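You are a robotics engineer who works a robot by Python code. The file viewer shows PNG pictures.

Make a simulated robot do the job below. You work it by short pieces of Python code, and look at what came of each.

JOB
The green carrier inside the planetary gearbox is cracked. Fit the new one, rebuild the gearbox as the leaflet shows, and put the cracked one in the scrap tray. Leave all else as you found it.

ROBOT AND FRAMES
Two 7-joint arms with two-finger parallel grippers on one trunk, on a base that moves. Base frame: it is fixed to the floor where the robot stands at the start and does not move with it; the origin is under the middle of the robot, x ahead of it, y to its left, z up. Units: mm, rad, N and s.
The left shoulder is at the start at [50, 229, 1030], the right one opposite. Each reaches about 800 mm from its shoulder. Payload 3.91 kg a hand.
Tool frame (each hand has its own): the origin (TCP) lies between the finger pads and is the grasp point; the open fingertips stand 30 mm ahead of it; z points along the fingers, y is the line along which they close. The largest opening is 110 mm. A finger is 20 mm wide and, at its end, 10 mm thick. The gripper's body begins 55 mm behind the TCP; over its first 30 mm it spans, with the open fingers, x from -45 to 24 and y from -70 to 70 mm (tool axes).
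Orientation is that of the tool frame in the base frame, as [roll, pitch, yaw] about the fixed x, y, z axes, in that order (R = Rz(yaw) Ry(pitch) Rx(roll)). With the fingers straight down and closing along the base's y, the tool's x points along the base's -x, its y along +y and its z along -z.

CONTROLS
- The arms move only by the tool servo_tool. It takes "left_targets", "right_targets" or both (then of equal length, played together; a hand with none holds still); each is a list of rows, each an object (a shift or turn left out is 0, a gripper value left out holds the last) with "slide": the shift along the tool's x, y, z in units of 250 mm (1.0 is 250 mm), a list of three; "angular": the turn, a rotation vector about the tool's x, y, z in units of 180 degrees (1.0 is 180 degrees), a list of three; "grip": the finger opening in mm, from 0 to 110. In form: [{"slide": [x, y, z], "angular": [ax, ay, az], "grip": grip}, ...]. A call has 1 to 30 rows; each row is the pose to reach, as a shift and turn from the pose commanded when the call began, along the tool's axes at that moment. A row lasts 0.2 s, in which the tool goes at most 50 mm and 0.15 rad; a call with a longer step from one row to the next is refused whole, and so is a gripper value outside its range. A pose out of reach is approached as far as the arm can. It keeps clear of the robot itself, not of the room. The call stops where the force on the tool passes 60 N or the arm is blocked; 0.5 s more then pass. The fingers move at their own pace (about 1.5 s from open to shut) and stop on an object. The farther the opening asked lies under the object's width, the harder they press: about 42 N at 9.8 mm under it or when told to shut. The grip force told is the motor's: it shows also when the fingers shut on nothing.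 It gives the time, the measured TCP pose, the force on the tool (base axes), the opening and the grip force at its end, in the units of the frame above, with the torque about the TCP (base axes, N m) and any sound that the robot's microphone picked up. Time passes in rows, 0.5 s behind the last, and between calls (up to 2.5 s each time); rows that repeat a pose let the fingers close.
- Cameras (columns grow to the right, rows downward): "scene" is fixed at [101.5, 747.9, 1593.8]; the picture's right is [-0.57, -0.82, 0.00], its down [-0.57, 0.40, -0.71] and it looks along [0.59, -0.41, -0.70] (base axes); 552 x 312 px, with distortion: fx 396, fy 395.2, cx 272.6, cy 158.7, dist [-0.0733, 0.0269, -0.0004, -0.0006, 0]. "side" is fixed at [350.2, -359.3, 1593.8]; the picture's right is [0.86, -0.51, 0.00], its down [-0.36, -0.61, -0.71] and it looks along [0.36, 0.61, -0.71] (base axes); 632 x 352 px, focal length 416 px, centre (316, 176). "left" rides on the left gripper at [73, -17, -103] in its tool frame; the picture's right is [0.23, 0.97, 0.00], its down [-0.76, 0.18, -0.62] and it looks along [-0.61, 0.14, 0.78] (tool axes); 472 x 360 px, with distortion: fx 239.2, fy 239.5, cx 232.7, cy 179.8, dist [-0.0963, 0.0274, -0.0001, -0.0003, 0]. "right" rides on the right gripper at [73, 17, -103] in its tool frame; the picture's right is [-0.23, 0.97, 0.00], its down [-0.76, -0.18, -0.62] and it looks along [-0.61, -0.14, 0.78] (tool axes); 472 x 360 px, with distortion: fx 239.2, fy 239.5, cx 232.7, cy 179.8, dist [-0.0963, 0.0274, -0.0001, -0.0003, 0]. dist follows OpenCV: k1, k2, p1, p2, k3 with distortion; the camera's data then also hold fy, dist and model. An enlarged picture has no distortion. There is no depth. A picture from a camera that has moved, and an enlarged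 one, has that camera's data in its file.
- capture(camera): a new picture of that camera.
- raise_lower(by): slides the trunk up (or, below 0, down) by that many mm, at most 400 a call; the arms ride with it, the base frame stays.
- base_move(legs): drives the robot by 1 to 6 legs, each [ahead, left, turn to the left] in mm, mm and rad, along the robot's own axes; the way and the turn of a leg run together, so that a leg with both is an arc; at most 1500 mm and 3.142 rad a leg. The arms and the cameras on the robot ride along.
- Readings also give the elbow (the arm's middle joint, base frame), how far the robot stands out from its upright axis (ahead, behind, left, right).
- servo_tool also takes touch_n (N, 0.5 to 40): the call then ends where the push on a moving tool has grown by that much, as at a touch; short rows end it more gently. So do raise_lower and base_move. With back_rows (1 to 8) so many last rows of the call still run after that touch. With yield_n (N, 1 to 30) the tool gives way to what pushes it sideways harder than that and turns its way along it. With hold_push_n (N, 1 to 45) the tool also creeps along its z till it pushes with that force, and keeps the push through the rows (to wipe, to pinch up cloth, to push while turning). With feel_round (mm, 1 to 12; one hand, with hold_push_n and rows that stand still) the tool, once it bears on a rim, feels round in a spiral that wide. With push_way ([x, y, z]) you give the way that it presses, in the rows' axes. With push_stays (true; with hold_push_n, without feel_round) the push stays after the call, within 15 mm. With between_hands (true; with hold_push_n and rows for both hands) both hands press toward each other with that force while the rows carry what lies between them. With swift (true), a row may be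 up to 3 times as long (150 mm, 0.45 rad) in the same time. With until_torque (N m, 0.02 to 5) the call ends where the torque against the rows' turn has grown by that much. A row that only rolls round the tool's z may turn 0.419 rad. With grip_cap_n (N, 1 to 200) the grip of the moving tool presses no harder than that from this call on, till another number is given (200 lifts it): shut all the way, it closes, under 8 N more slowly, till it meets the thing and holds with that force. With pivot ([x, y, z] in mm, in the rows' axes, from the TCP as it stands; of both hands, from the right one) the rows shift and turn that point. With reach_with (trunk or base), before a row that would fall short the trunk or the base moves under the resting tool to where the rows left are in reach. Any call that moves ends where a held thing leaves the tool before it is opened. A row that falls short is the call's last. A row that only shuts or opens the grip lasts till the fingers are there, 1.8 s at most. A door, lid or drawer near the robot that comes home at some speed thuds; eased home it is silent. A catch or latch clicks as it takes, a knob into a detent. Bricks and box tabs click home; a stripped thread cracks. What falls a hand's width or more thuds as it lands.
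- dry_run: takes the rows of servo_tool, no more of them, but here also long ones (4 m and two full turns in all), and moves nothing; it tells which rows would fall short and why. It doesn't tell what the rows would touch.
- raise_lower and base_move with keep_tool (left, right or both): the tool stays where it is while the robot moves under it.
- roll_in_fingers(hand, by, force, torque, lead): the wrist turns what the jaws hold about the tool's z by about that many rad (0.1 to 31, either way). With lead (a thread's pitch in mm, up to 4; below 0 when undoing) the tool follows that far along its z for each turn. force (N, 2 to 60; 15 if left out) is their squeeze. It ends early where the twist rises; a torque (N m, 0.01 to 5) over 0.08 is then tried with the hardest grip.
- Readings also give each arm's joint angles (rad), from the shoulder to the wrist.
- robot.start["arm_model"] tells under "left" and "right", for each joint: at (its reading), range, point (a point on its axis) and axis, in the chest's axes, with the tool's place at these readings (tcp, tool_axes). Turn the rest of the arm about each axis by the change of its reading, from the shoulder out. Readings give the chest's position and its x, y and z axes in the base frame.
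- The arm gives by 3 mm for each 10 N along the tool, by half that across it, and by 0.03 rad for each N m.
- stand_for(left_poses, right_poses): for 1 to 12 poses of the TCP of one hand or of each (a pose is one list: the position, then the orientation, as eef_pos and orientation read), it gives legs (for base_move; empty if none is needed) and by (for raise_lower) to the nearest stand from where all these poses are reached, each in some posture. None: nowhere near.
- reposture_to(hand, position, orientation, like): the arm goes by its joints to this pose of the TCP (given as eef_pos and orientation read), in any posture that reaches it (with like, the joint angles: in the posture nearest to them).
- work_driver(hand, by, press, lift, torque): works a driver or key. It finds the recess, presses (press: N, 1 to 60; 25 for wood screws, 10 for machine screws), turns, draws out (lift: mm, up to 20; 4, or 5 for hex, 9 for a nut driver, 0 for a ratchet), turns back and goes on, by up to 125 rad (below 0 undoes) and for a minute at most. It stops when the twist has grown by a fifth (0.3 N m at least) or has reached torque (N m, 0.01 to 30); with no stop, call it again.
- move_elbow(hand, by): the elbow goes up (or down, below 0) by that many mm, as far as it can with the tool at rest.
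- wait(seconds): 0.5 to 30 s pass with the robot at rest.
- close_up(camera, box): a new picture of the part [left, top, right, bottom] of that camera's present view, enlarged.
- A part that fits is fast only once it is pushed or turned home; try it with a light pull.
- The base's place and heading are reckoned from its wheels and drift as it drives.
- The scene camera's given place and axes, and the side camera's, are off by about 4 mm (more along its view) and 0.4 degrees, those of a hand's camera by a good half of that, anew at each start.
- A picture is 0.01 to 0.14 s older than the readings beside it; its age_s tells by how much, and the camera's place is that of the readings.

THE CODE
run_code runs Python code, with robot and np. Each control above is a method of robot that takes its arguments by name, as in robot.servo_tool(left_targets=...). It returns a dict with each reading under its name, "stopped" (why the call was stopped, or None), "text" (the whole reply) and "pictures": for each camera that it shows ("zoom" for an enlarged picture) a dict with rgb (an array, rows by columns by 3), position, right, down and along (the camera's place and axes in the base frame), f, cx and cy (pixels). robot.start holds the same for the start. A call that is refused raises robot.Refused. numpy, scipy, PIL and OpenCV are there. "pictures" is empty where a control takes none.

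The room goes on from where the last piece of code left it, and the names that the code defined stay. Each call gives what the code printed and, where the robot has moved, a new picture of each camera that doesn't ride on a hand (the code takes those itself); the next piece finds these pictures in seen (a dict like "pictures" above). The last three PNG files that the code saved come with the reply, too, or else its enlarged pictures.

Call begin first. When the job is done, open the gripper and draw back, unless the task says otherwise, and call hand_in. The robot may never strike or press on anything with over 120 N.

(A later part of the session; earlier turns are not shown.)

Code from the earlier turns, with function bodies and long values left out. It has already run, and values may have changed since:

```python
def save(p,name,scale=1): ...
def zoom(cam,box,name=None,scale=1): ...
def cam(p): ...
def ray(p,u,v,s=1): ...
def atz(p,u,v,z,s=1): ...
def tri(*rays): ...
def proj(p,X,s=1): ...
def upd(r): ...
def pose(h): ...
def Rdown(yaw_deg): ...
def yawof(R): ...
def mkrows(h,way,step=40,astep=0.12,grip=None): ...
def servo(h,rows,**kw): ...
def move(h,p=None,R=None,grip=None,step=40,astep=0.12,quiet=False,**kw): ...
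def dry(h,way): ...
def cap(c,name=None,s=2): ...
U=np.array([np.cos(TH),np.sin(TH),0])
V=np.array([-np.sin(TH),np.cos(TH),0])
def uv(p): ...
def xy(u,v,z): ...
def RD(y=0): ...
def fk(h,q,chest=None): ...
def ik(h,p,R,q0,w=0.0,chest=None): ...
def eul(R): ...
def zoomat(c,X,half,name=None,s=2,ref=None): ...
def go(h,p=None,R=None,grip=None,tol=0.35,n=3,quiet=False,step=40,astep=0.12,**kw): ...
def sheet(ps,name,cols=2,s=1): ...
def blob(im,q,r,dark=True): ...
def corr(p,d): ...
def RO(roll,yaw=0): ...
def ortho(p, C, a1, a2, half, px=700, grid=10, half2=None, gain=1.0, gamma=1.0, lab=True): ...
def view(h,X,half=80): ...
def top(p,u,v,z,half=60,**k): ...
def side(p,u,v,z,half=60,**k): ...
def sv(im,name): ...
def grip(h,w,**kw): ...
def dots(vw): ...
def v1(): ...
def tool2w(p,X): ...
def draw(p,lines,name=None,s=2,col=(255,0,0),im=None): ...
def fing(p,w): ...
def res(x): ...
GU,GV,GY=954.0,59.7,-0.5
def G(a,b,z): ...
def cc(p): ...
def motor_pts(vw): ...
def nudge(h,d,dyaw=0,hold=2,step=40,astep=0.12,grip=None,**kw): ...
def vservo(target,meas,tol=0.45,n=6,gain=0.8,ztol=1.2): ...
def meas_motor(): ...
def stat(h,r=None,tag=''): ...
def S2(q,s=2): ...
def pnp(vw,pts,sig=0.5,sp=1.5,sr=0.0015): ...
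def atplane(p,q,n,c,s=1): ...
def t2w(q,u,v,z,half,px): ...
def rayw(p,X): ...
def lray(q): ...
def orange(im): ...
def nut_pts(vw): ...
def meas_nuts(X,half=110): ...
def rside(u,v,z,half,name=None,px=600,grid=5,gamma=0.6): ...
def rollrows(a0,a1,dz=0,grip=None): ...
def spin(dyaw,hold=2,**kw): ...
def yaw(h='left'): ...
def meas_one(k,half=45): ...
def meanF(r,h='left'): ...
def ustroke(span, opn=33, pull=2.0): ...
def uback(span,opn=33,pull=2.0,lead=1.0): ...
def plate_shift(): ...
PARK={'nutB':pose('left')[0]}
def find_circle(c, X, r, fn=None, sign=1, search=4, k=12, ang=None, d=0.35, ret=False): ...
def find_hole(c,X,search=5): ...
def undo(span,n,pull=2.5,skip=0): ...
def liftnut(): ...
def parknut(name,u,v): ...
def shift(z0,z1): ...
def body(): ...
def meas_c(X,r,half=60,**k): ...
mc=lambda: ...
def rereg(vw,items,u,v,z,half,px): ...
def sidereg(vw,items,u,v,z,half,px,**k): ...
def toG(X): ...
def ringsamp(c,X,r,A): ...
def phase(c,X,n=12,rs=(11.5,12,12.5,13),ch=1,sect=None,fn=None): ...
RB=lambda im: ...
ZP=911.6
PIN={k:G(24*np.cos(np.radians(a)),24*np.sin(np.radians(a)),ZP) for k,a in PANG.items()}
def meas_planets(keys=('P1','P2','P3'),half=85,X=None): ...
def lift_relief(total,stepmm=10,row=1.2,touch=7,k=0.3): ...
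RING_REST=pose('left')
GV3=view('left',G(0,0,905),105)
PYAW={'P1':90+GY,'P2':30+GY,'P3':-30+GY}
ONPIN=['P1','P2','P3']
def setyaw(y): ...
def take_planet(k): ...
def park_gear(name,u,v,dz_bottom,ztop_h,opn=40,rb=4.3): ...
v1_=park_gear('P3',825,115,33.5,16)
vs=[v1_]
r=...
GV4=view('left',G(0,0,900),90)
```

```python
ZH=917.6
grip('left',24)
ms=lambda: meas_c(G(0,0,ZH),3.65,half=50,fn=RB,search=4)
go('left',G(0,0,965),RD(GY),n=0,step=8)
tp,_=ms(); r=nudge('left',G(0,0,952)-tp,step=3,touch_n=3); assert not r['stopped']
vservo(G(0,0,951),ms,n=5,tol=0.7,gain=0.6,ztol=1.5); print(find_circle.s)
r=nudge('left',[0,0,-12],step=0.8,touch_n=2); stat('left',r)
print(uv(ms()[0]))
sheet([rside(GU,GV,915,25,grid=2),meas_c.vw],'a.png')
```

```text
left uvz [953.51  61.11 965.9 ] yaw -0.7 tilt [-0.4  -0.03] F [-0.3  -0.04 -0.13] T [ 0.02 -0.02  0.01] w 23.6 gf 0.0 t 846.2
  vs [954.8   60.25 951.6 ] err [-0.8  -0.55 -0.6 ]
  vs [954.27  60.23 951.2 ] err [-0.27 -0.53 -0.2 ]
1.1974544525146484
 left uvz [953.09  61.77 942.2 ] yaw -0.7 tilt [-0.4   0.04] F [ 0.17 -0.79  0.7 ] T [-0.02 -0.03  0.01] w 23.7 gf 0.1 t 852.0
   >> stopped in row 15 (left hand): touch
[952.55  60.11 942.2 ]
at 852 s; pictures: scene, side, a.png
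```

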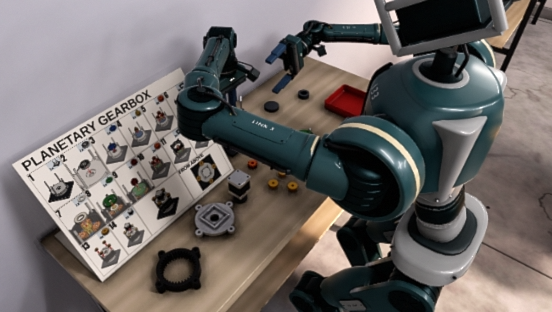

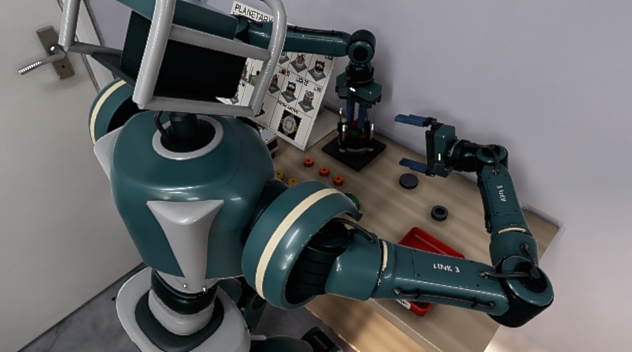

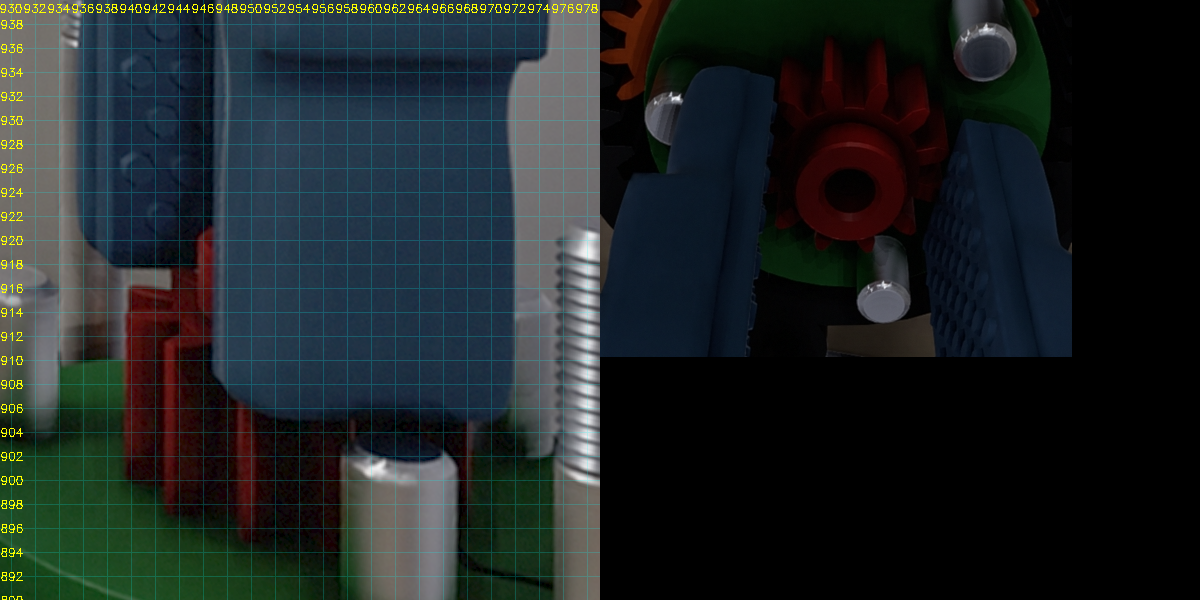

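```python
r=nudge('left',U*0.9+[0,0,0.4]); print(uv(ms()[0]))
r=grip('left',0); stat('left',r)
r=nudge('left',[0,0,6],step=1,touch_n=8); stat('left',r); assert not r['stopped']
i1=rside(GU,GV,910,30,px=600)
r=nudge('left',[0,0,22],step=1.2,touch_n=6); stat('left',r)
i2=rside(GU,GV,915,35,px=600)
sheet([i1,i2],'a.png')
save(view('left',G(0,0,905),60),'b.png',1.5)
```

```text
[953.84  60.2  942.3 ]
 left uvz [954.44  60.41 943.9 ] yaw -0.7 tilt [-0.4  -0.03] F [ 0.   -0.46  0.19] T [-0.03  0.01 -0.03] w 13.3 gf 22.4 t 854.3
 left uvz [953.78  61.66 948.2 ] yaw -0.7 tilt [-0.4  -0.03] F [-0.08  0.24  0.08] T [0.   0.01 0.02] w 13.3 gf 22.0 t 856.1
 left uvz [954.11  61.03 969.5 ] yaw -0.7 tilt [-0.4  -0.03] F [ 0.31  0.04 -0.05] T [0.   0.   0.02] w 13.3 gf 21.5 t 860.5
at 861 s; pictures: scene, side, a.png, b.png
```

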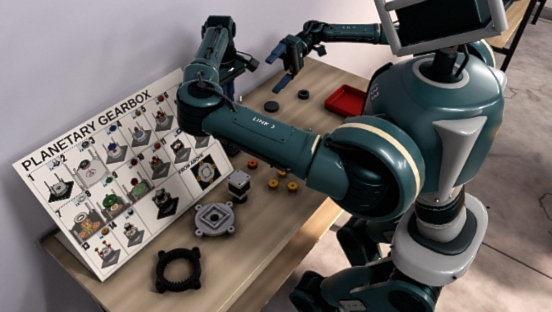

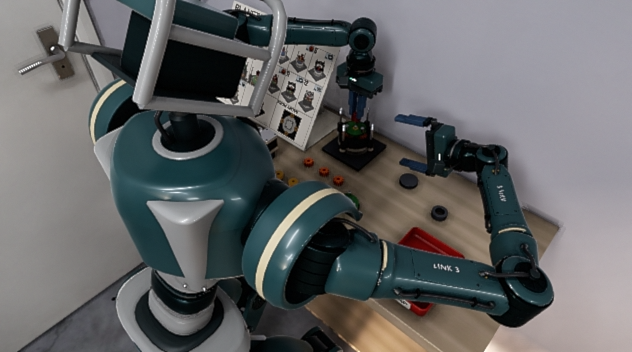

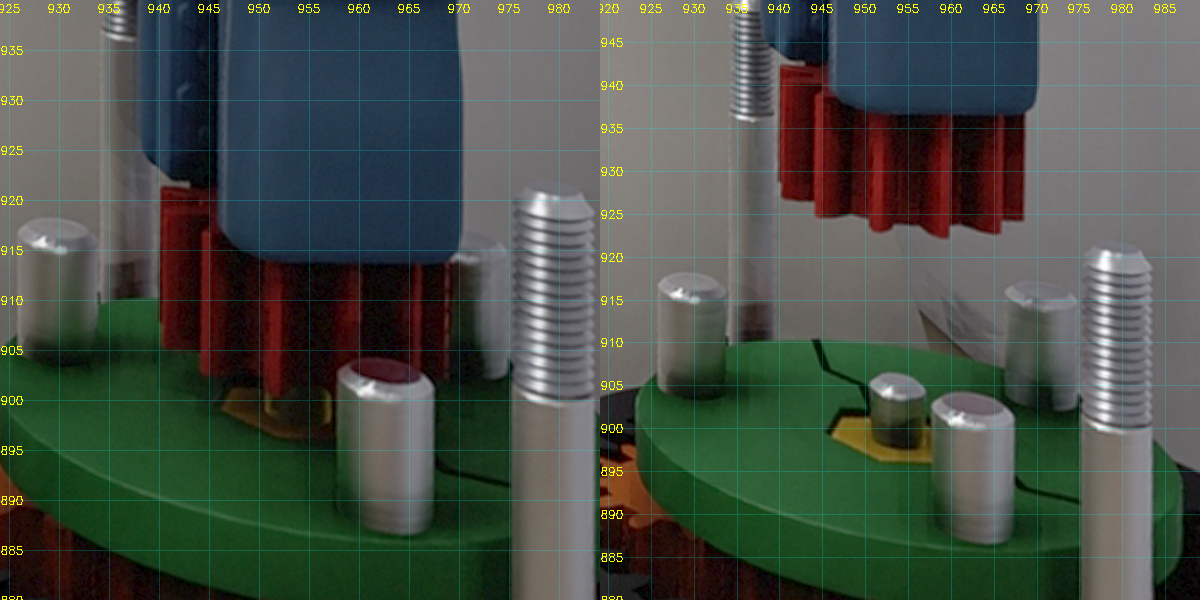

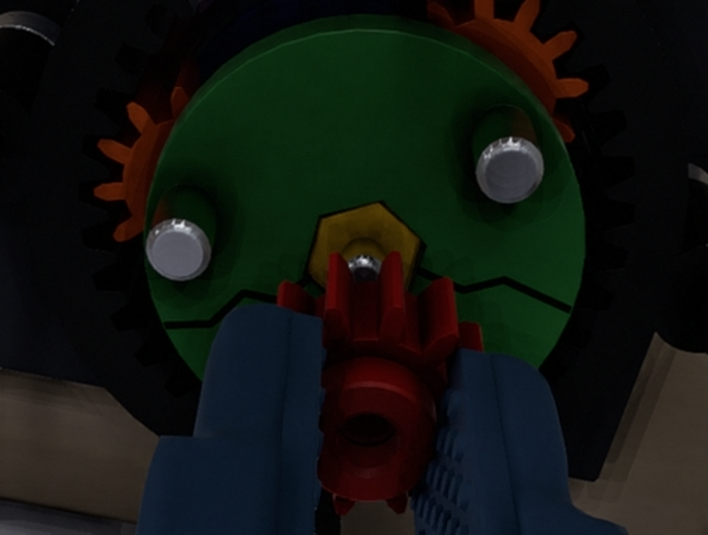

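```python
vs_=park_gear('sun',783,88,45.5,20,opn=26,rb=3.65)
go('left',xy(860,60,990),RD(0),n=0,quiet=True,grip=90)
go('left',G(10,0,975),RD(0),n=0)
GV5=view('left',G(0,0,898),70)
sheet([top(cc(GV5),GU,GV,897.6,42,px=840,gamma=0.55,grid=5),vs_],'a.png')
rside(GU,GV,897,45,'b.png',px=900,gamma=0.5); GV5R=rside.vw
```

```text
left uvz [782.02  88.24 863.3 ] yaw 0.1 tilt [ 0.06 -0.09] F [ 0.2   0.98 -0.1 ] T [-0.03  0.02  0.04] w 13.3 gf 21.5 t 869.8
   >> stopped in row 14 (left hand): touch
sun score 1.124870777130127 [781.84  88.58 839.  ] phase (np.float64(4.0857532437598705), np.float64(0.004433378872393205))
 left uvz [965.52  61.67 975.  ] yaw -0.1 tilt [0.17 0.09] F [ 0.79  0.37 -0.36] T [ 0.    0.01 -0.01] w 89.7 gf 0.0 t 876.3
at 876 s; pictures: scene, side, a.png, b.png
```

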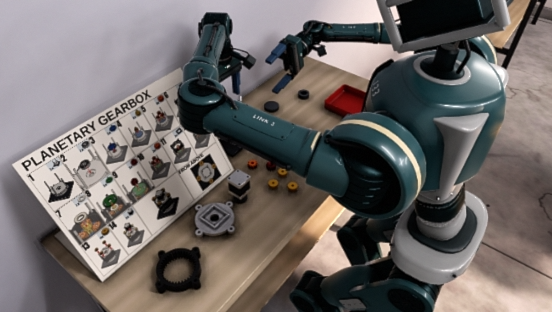

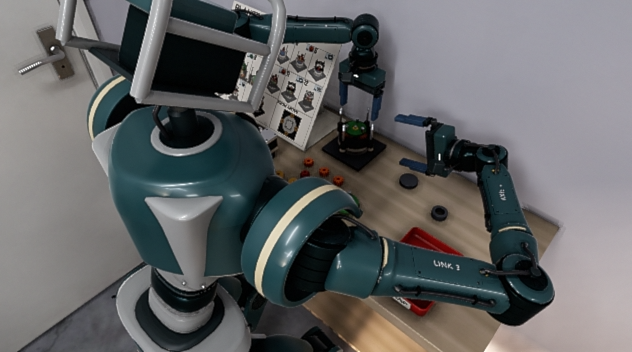

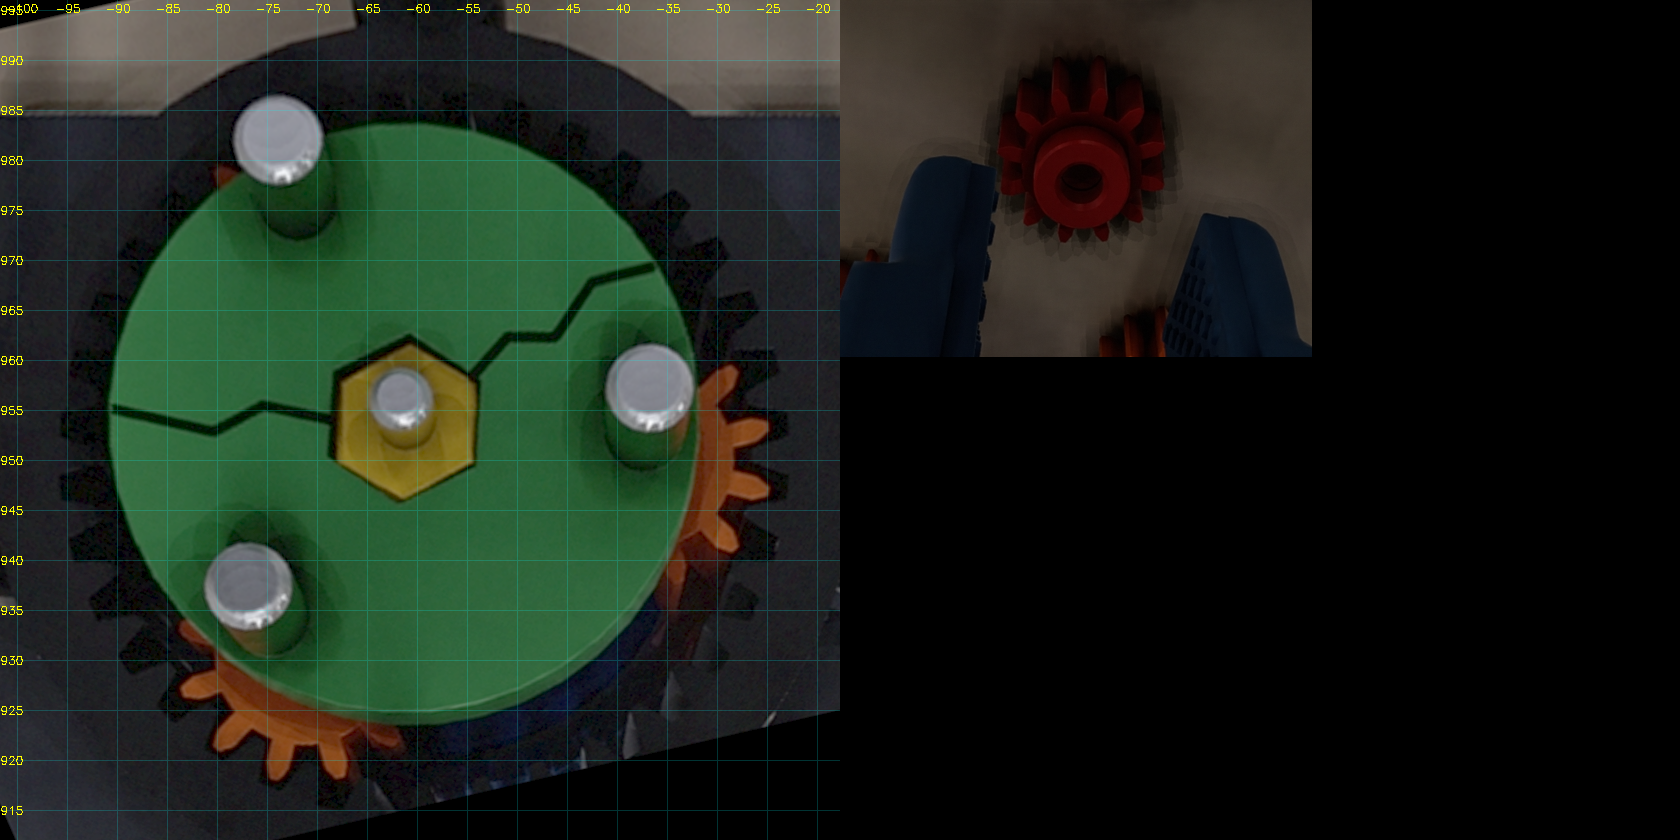

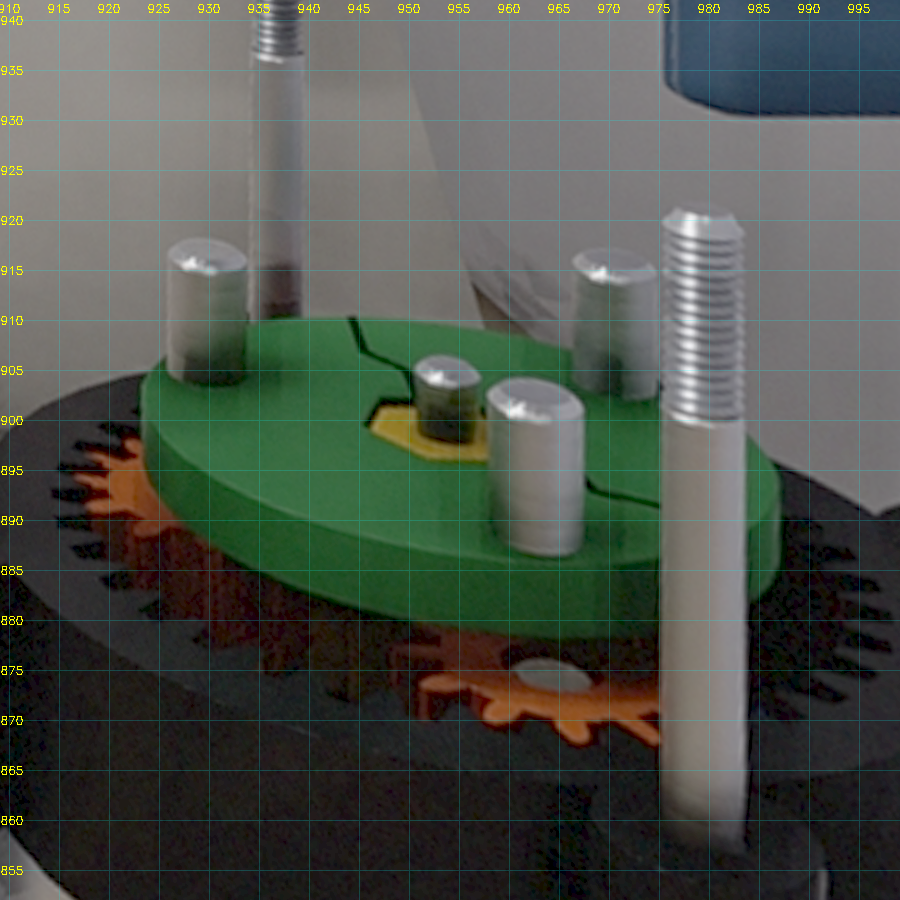

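```python
def pol(r,a): return U*r*np.cos(np.radians(a))+V*r*np.sin(np.radians(a))
GREY=lambda im: np.minimum(im[...,0],im[...,2])
def find_pin(c,X,search=4):
    d=uv(X-np.array(c['position'])); a0=np.degrees(np.arctan2(d[0],-d[1]))  # picture angle of the far side
    Y=find_circle(c,X,4.0,fn=GREY,sign=-1,search=search,ang=a0+np.arange(-110,111,5)); return Y,find_circle.s
def carrier_fit(c,X0,th,search=4):
    # X0: centre at the height of the pins' chamfer edge; th: angle of a pin
    Ys=[];As=[];sc=[]
    for a in (0,120,240):
        Y,s_=find_pin(c,X0+pol(24,th+a),search); sc.append(round(s_,2))
        if s_>0.8: Ys.append(uv(Y)[0]+1j*uv(Y)[1]); As.append(24*np.exp(1j*np.radians(a)))
    carrier_fit.sc=sc
    if len(Ys)<2: return None
    m,t=np.linalg.lstsq(np.c_[As,np.ones(len(As))],np.array(Ys),rcond=None)[0]
    Xa=xy(t.real,t.imag,X0[2]); o=np.array(c['position']); Xs=o+(Xa-o)/abs(m)
    return Xa,np.degrees(np.angle(m)),abs(m),Xs
Xa,thc,sc,Xs=carrier_fit(cc(GV5),G(0,0,911.1),27); print(uv(Xa),thc,sc,uv(Xs),carrier_fit.sc)
def meas_car(half=95):
    vw=view('left',G(0,0,905),half); meas_car.vw=vw; Xa,th,sc,Xs=carrier_fit(cc(vw),G(0,0,911.1),meas_car.th); meas_car.th=th
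    P,R=vw['pose']; return P+(G(0,0,911.1)-(Xs if min(carrier_fit.sc)>0.8 else Xa)),R
meas_car.th=thc
grip('left',70)
setyaw(45); go('left',G(0,0,970),RD(45),n=0,quiet=True)
tp,_=meas_car(); r=nudge('left',G(0,0,940)-tp,step=3,touch_n=3); assert not r['stopped']
tp,_=meas_car(); r=nudge('left',G(0,0,923)-tp,step=2,touch_n=3); assert not r['stopped']
vservo(G(0,0,922),meas_car,n=5,tol=0.6,gain=0.6,ztol=1.0); print(carrier_fit.sc,meas_car.th)
sheet([rside(GU,GV,900,50),meas_car.vw],'a.png')
```

```text
[953.75  61.19 911.1 ] 26.244228374568586 0.9951021568136122 [954.06  61.27 910.29] [1.3, 1.3, 1.3]
  vs [955.35  59.78 927.63] err [-1.35 -0.08 -5.63]
  vs [953.19  58.16 921.91] err [0.81 1.54 0.09]
  vs [953.39  60.39 921.91] err [ 0.61 -0.69  0.09]
  vs [954.21  61.22 922.34] err [-0.21 -1.52 -0.34]
  vs [952.84  59.61 922.09] err [ 1.16  0.09 -0.09]
[1.22, 1.3, 1.29] 26.1296084608035
at 888 s; pictures: scene, side, a.png
```

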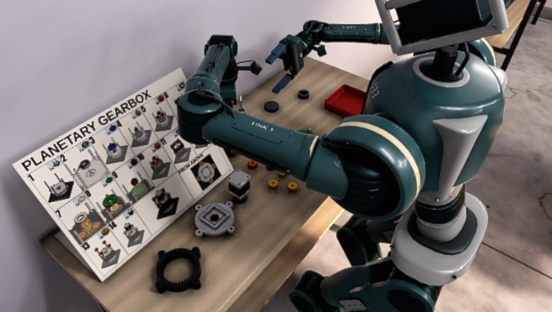

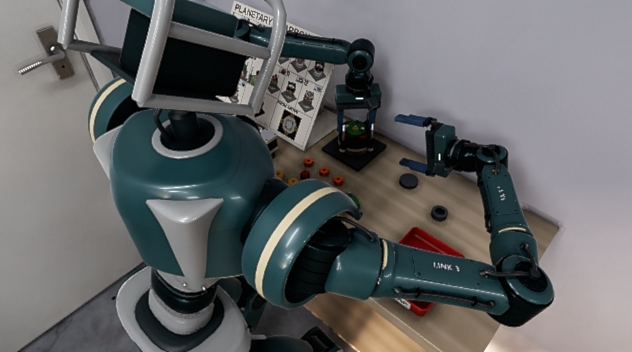

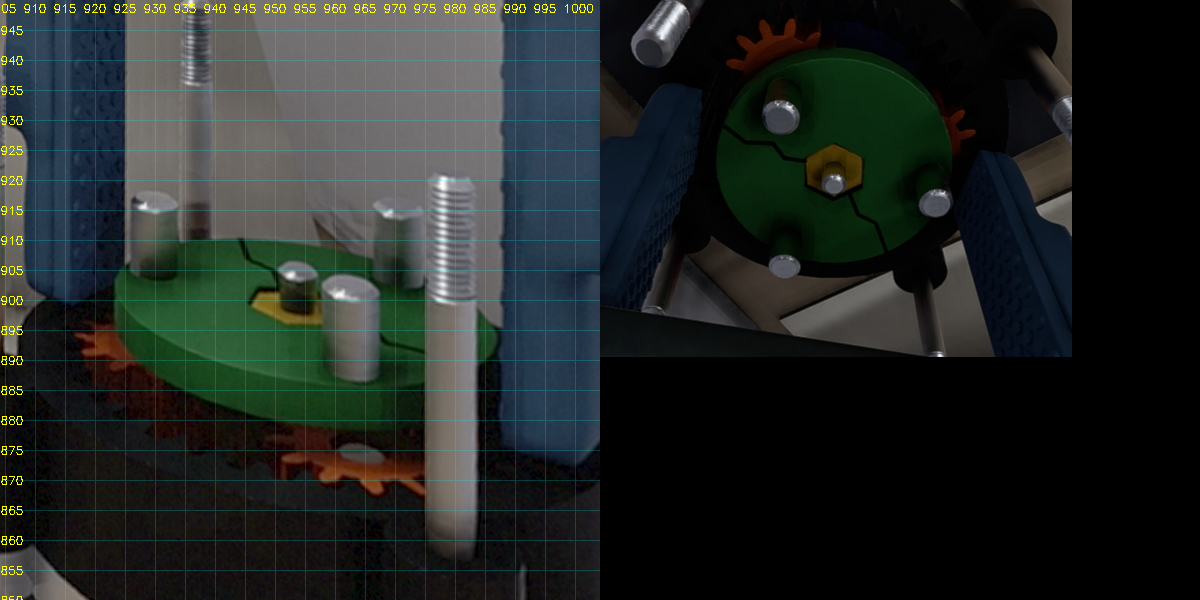

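```python
r=grip('left',0,grip_cap_n=25); stat('left',r)
print(uv(meas_car()[0]),meas_car.th); CAR_in=meas_car.vw
r=nudge('left',[0,0,5],step=0.8,touch_n=8); stat('left',r); assert not r['stopped']
i1=rside(GU,GV,900,40)
r=nudge('left',[0,0,20],step=1.2,touch_n=6); stat('left',r); assert not r['stopped']
sheet([i1,rside(GU,GV,900,40)],'a.png')
```

```text
left uvz [955.   59.5 922.1] yaw 45.1 tilt [-0.19 -0.14] F [ 0.21  0.14 -0.05] T [-0.03 -0.01 -0.02] w 57.7 gf 24.3 t 889.3
[954.6   59.31 922.49] 25.88347586602265
 left uvz [953.74  59.16 924.8 ] yaw 45.1 tilt [-0.19 -0.14] F [-0.27  0.41 -0.39] T [-0.03 -0.01  0.  ] w 57.7 gf 23.9 t 891.3
 left uvz [954.48  59.87 945.4 ] yaw 45.1 tilt [-0.19 -0.14] F [ 0.07  0.24 -0.54] T [ 0.01  0.02 -0.01] w 57.7 gf 23.7 t 895.3
at 895 s; pictures: scene, side, a.png
```

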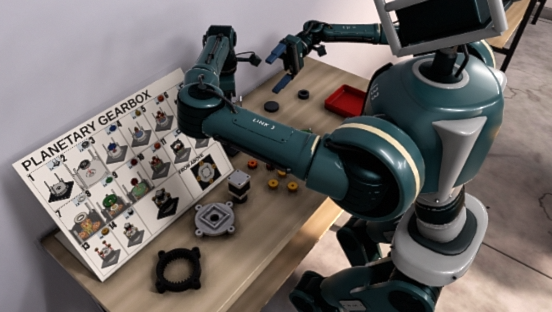

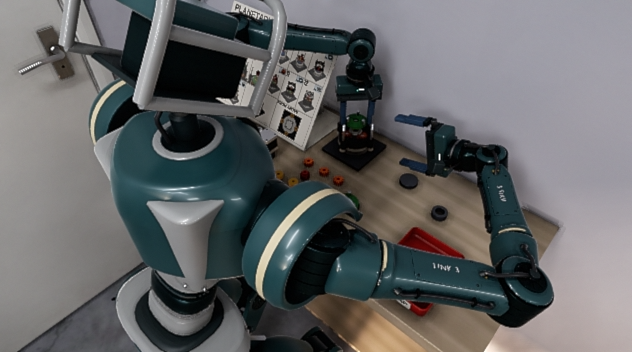

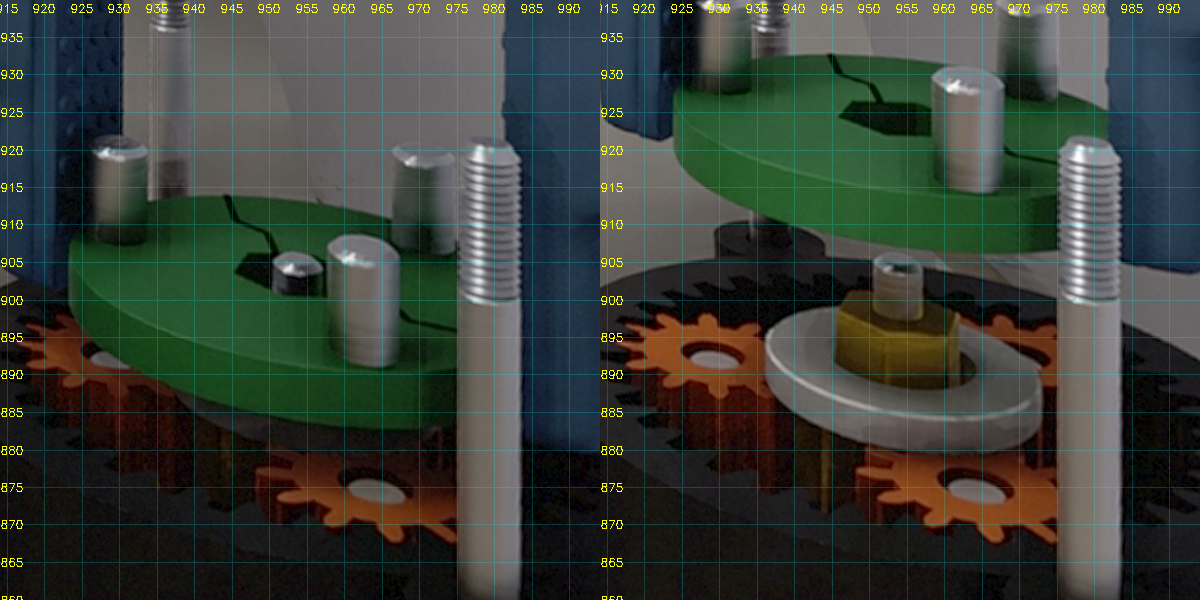

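```python
nudge('left',[0,0,45],step=6)
go('left',xy(860,50,990),None,n=0,quiet=True); setyaw(0)
go('left',xy(700,-25,975),RD(0),n=0,quiet=True)
go('left',xy(700,-25,868),RD(0),n=0,step=20); body()
r=move('left',xy(700,-25,842),RD(0),step=1.2,touch_n=2.5); assert r['stopped']
P=pose('left')[0]; grip('left',72); OLD=P.copy()
nudge('left',[0,0,50],step=10)
v1_=view('left',np.r_[P[:2],825],80)
go('left',xy(795,-58,925),RD(0),n=0,step=20)
NC1=view('left',xy(775,-58,840),75)
sheet([top(cc(NC1),775,-58,838,45,px=800,gamma=0.55,grid=5),v1_],'a.png')
```

```text
left uvz [700.73 -22.08 869.  ] yaw 0.4 tilt [-0.17  0.03] F [ 0.25 -0.16 -0.76] T [-0.01 -0.01 -0.03] w 57.7 gf 24.7 t 903.2
chest [ 425.86    7.71 1107.9 ] axes z [0. 0. 1.] elbows [ 788.58  259.96 1121.1 ] [ 661.09 -457.07 1027.5 ] [1.632, 0.138, -1.782, 2.07, 1.529, -1.363, 1.943] [-328.0, 175.0]
 left uvz [701.34 -26.88 849.6 ] yaw 0.4 tilt [-0.06  0.03] F [-0.25  1.23  0.4 ] T [-0.03 -0.03 -0.02] w 57.7 gf 23.8 t 907.3
   >> stopped in row 18 (left hand): touch
 left uvz [796.33 -54.47 925.2 ] yaw 0.1 tilt [-0.11  0.15] F [ 0.38 -0.1   0.16] T [-0.    0.03  0.01] w 71.3 gf 0.1 t 911.5
at 912 s; pictures: scene, side, a.png
```

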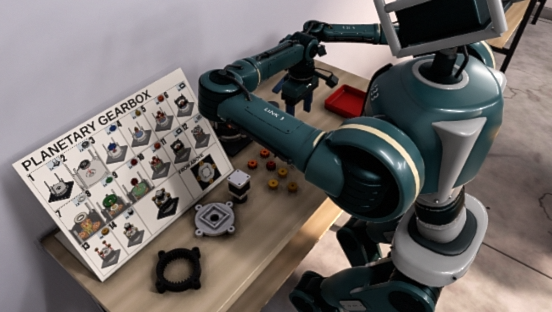

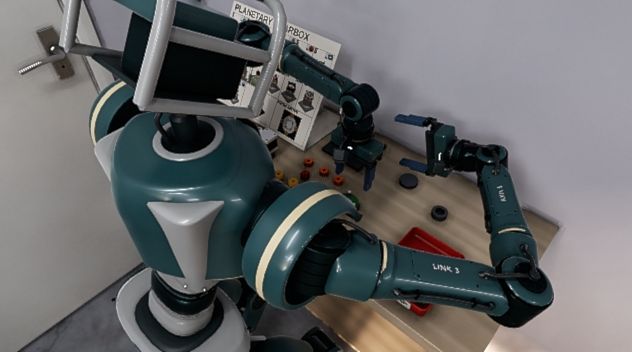

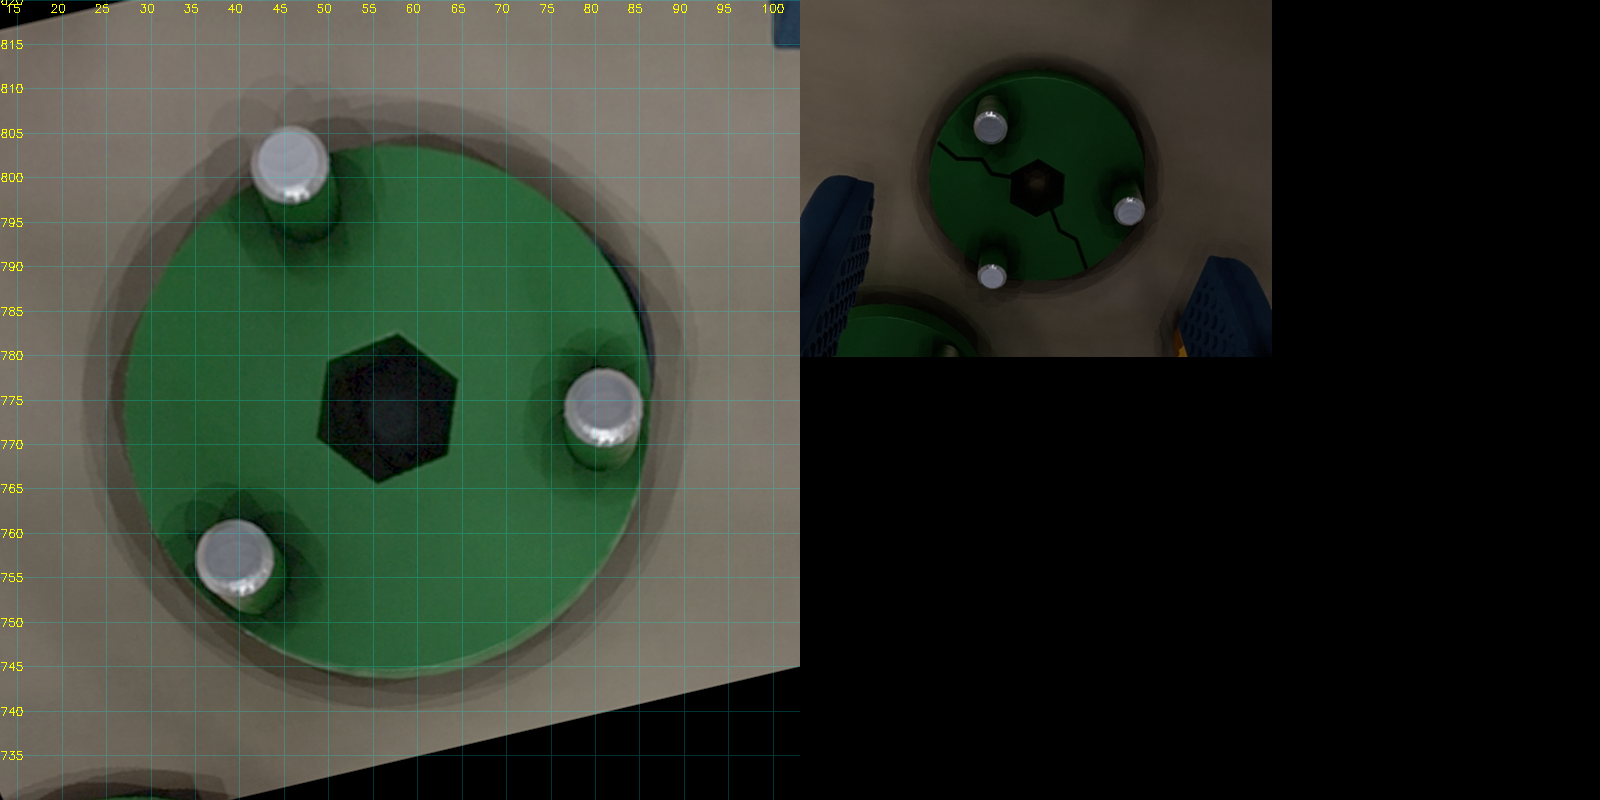

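```python
f1=carrier_fit(cc(NC1),xy(774,-57,851.5),22); print(uv(f1[0]),f1[1:3],uv(f1[3]),carrier_fit.sc)
setyaw(41); go('left',xy(765,-62,900),RD(41),n=0,step=20)
NC2=view('left',xy(775,-58,845),80)
f2=carrier_fit(cc(NC2),xy(774,-57,851.5),22); print(uv(f2[0]),f2[1:3],uv(f2[3]),carrier_fit.sc)
print(uv(tri(rayw(cc(NC1),f1[0]),rayw(cc(NC2),f2[0]))[0]))
i1=top(cc(NC2),775,-58,838,45,px=600,gamma=0.55,grid=5)
go('left',xy(790,-30,990),RD(41),n=0,quiet=True)
go('left',xy(860,50,990),RD(0),n=0,quiet=True,grip=90)
go('left',G(10,0,975),RD(0),n=0)
GV6=view('left',G(0,0,895),70)
sheet([i1,top(cc(GV6),GU,GV,897.6,42,px=840,gamma=0.55,grid=5)],'a.png')
```

```text
[773.67 -56.69 851.5 ] (np.float64(22.084317149952142), np.float64(0.9963188822589323)) [773.86 -56.62 850.85] [1.28, 1.3, 1.3]
 left uvz [763.49 -63.73 898.  ] yaw 40.9 tilt [-0.03 -0.22] F [-0.36  0.09 -0.14] T [ 0.03 -0.02 -0.03] w 71.3 gf 0.1 t 913.5
[772.63 -56.91 851.5 ] (np.float64(22.081371785877973), np.float64(0.9905868073705726)) [773.15 -56.28 850.08] [1.28, 1.3, 1.3]
[773.49 -56.5  850.48]
 left uvz [961.62  60.26 973.9 ] yaw 0.3 tilt [-0.    0.21] F [ 0.75 -0.21  0.01] T [-0.01  0.    0.  ] w 89.7 gf 0.0 t 917.8
at 918 s; pictures: scene, side, a.png
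```

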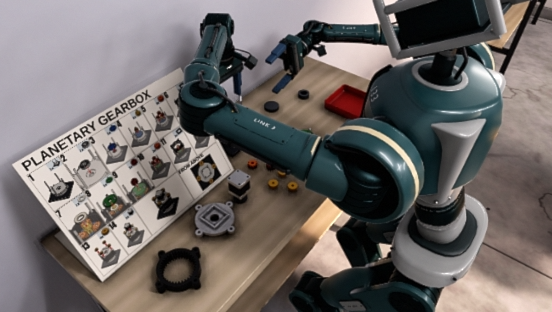

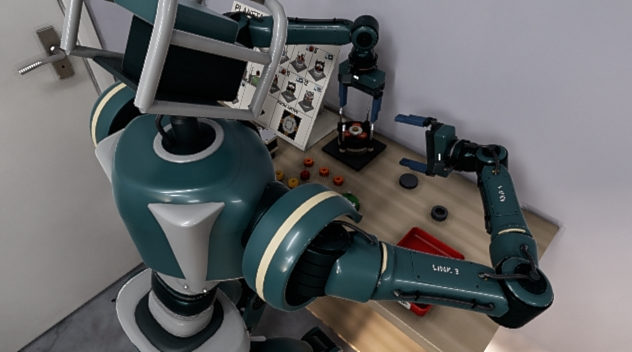

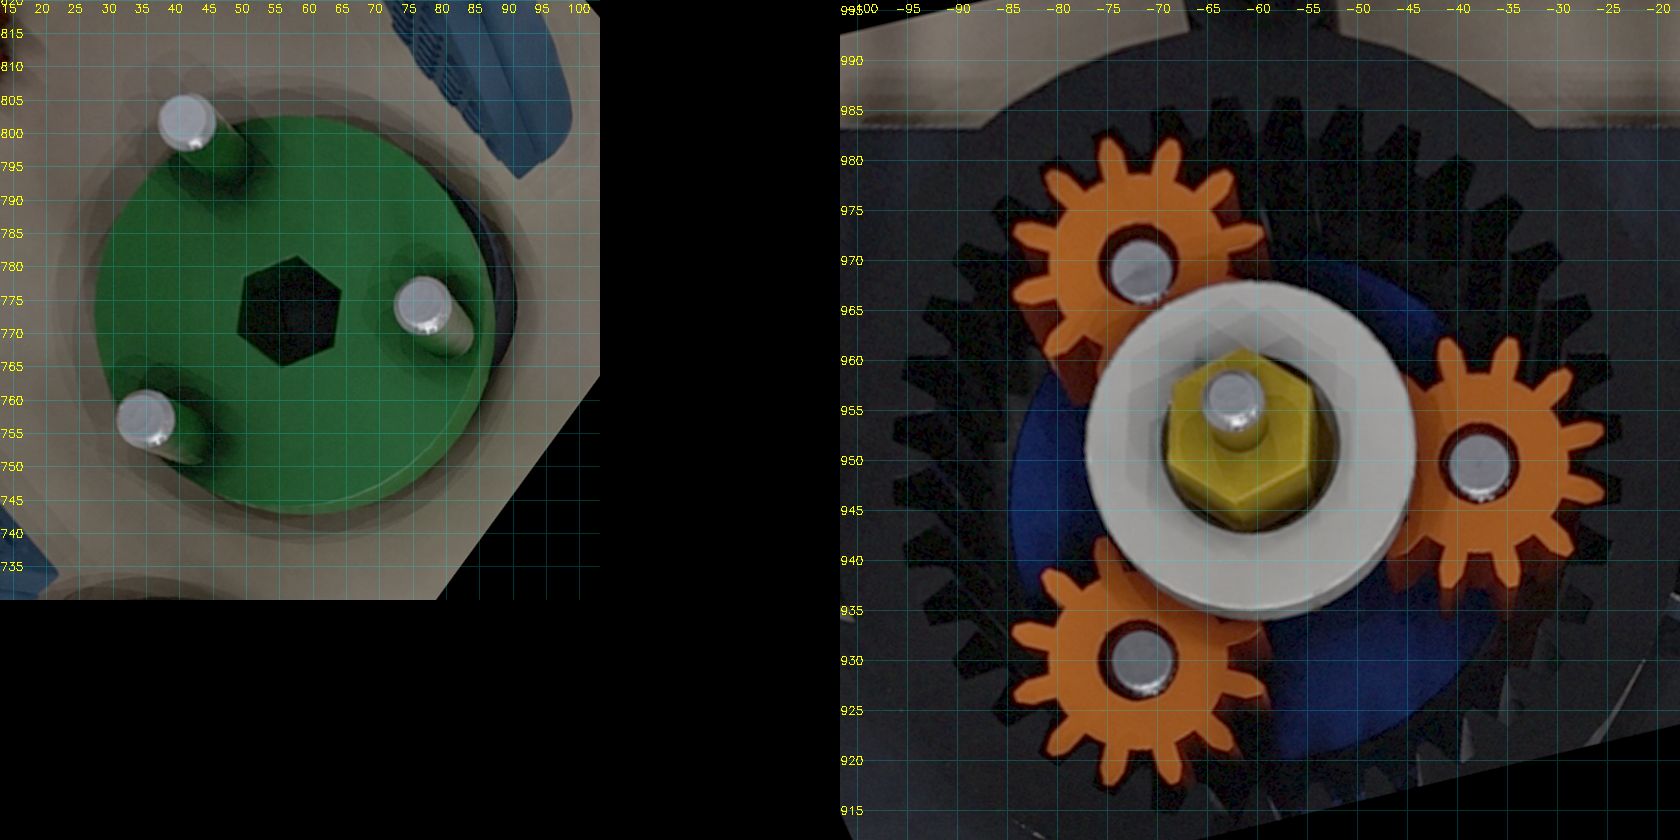

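```python
NEW=xy(773.5,-56.5,850.5)
go('left',xy(860,50,990),RD(0),n=0,quiet=True,grip=72)
go('left',xy(790,-40,985),RD(39),n=0,quiet=True)
go('left',np.r_[NEW[:2],900],RD(39),n=0,step=20,quiet=True)
def meas_new():
    vw=view('left',NEW-[0,0,5],95); meas_new.vw=vw; Xa,th,sc,Xs=carrier_fit(cc(vw),NEW,22); meas_new.r=(th,sc,uv(Xs)[2])
    P,R=vw['pose']; return P+(NEW-Xa),R
tp,_=meas_new(); r=nudge('left',np.r_[NEW[:2],872]-tp,step=3,touch_n=3); assert not r['stopped']
vservo(np.r_[NEW[:2],870],meas_new,n=4,tol=0.7,gain=0.6,ztol=2); print(meas_new.r)
r=nudge('left',[0,0,859-pose('left')[0][2]],step=0.8,touch_n=2); stat('left',r)
print(uv(meas_new()[0]),meas_new.r); save(meas_new.vw,'a.png',1.5)
```

```text
vs [772.63 -54.21 872.1 ] err [ 0.87 -2.29 -2.1 ]
  vs [773.24 -57.06 869.3 ] err [0.26 0.56 0.7 ]
(np.float64(22.03878840270092), np.float64(0.9980370191247029), np.float64(850.2617424964658))
 left uvz [771.06 -56.55 860.6 ] yaw 38.9 tilt [ 0.01 -0.11] F [ 0.25 -0.18  0.06] T [0.01 0.02 0.  ] w 72.3 gf 0.0 t 929.5
[771.35 -57.48 860.6 ] (np.float64(22.314309248576016), np.float64(0.9942744332046535), np.float64(849.8559818505886))
at 930 s; pictures: scene, side, a.png
```

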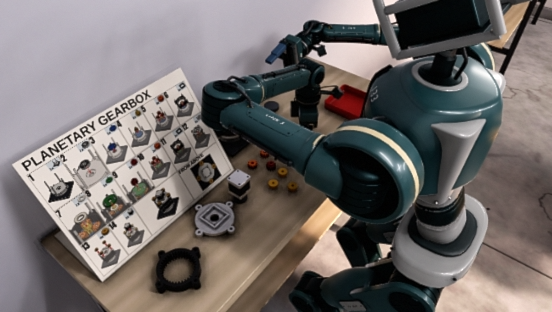

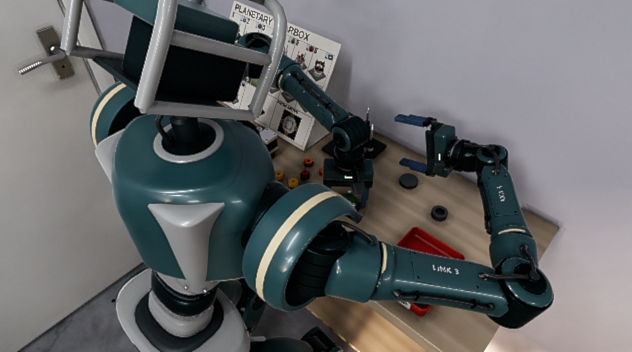

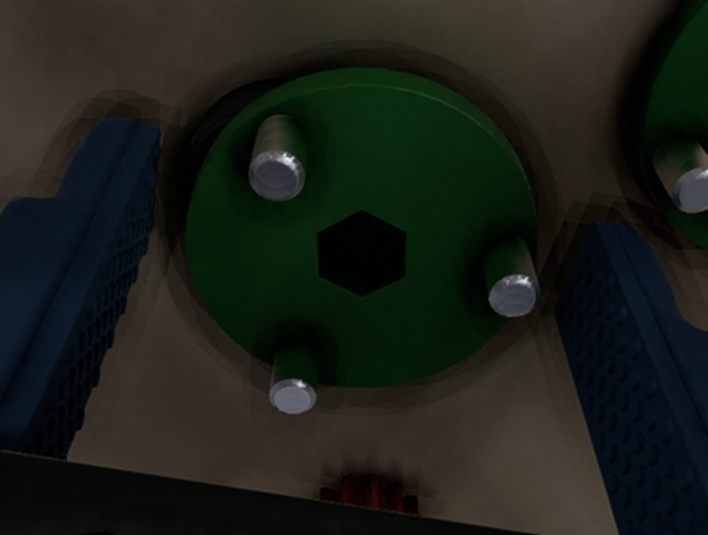

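```python
vservo(np.r_[NEW[:2],862],meas_new,n=6,tol=0.8,gain=0.6,ztol=0.6); print(meas_new.r)
r=grip('left',0,grip_cap_n=30); stat('left',r)
r=nudge('left',[0,0,25],step=3); stat('left',r)
P,R=pose('left'); vw=view('left',P-[0,0,15],90)
f=carrier_fit(cc(vw),P-[0,0,11.5],22); print(R.T@(f[0]-P),R.T@(f[3]-P),f[1]-yaw(),f[2],carrier_fit.sc)
save(vw,'a.png',1.5)
```

```text
vs [771.23 -57.51 860.6 ] err [2.27 1.01 1.4 ]
  vs [771.7  -57.71 861.7 ] err [1.8  1.21 0.3 ]
  vs [776.94 -54.8  862.2 ] err [-3.44 -1.7  -0.2 ]
  vs [771.67 -56.58 861.6 ] err [1.83 0.08 0.4 ]
  vs [772.87 -56.64 860.7 ] err [0.63 0.14 1.3 ]
  vs [774.01 -54.83 862.6 ] err [-0.51 -1.67 -0.6 ]
(np.float64(22.19865151044293), np.float64(0.9913532955872861), np.float64(849.5219265392029))
 left uvz [773.38 -55.5  862.6 ] yaw 38.9 tilt [ 0.01 -0.11] F [ 0.11 -0.    0.01] T [-0.01 -0.02  0.04] w 57.5 gf 24.3 t 934.4
 left uvz [772.54 -56.18 887.2 ] yaw 38.9 tilt [ 0.01 -0.11] F [ 0.37  0.04 -0.16] T [-0.03  0.03  0.  ] w 57.5 gf 24.5 t 936.7
[-0.59  0.06 11.5 ] [-1.78  0.35 13.36] -16.854062667047423 0.9836572276401421 [1.3, 1.29, 1.27]
at 937 s; pictures: scene, side, a.png
```

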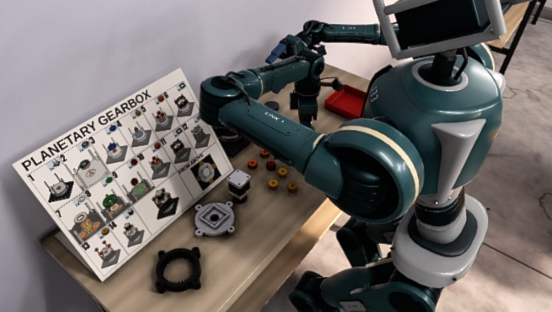

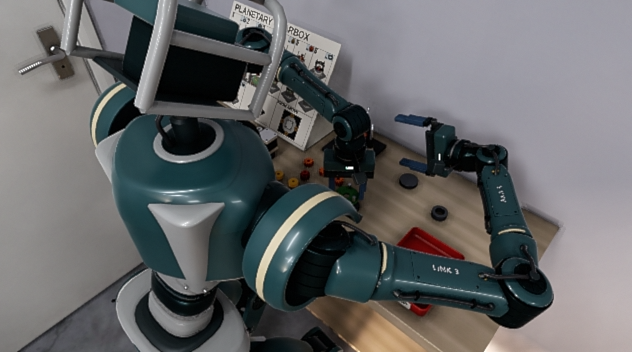

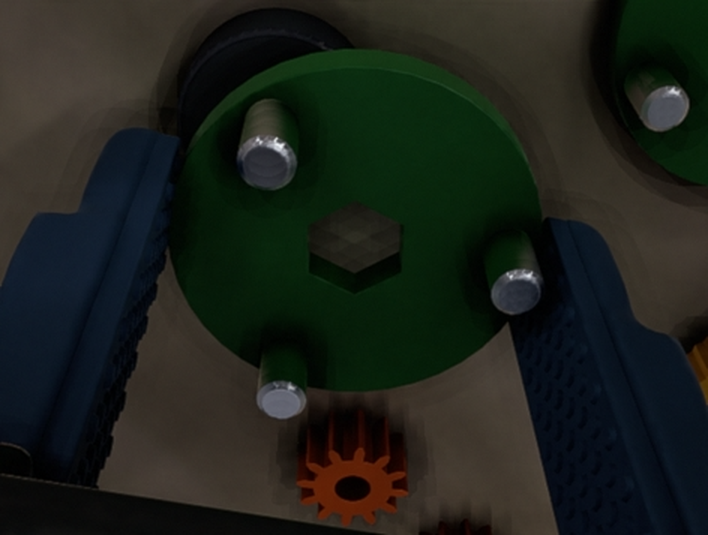

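```python
INH=np.array([-1.6,0.2,13.0]); INY=-16.85
go('left',xy(790,-40,990),None,n=0,quiet=True)
go('left',xy(880,50,995),RD(45),n=0,quiet=True)
Rt=RD(28-INY); off=Rt@np.r_[INH[:2],0]
go('left',G(0,0,985)-off,Rt,n=0,step=15,quiet=True)
r=move('left',G(0,0,945)-off,Rt,step=3,touch_n=3); assert not r['stopped']
vw=view('left',G(0,0,910),100); save(vw,'b.png',2)
rside(GU,GV,905,45,'a.png',px=900,gamma=0.55);
```

```text
left uvz [954.89  56.81 947.9 ] yaw 45.0 tilt [-0.06 -0.02] F [ 0.23 -0.6   0.3 ] T [-0.01  0.   -0.02] w 57.5 gf 25.0 t 944.0
at 944 s; pictures: scene, side, b.png, a.png
```

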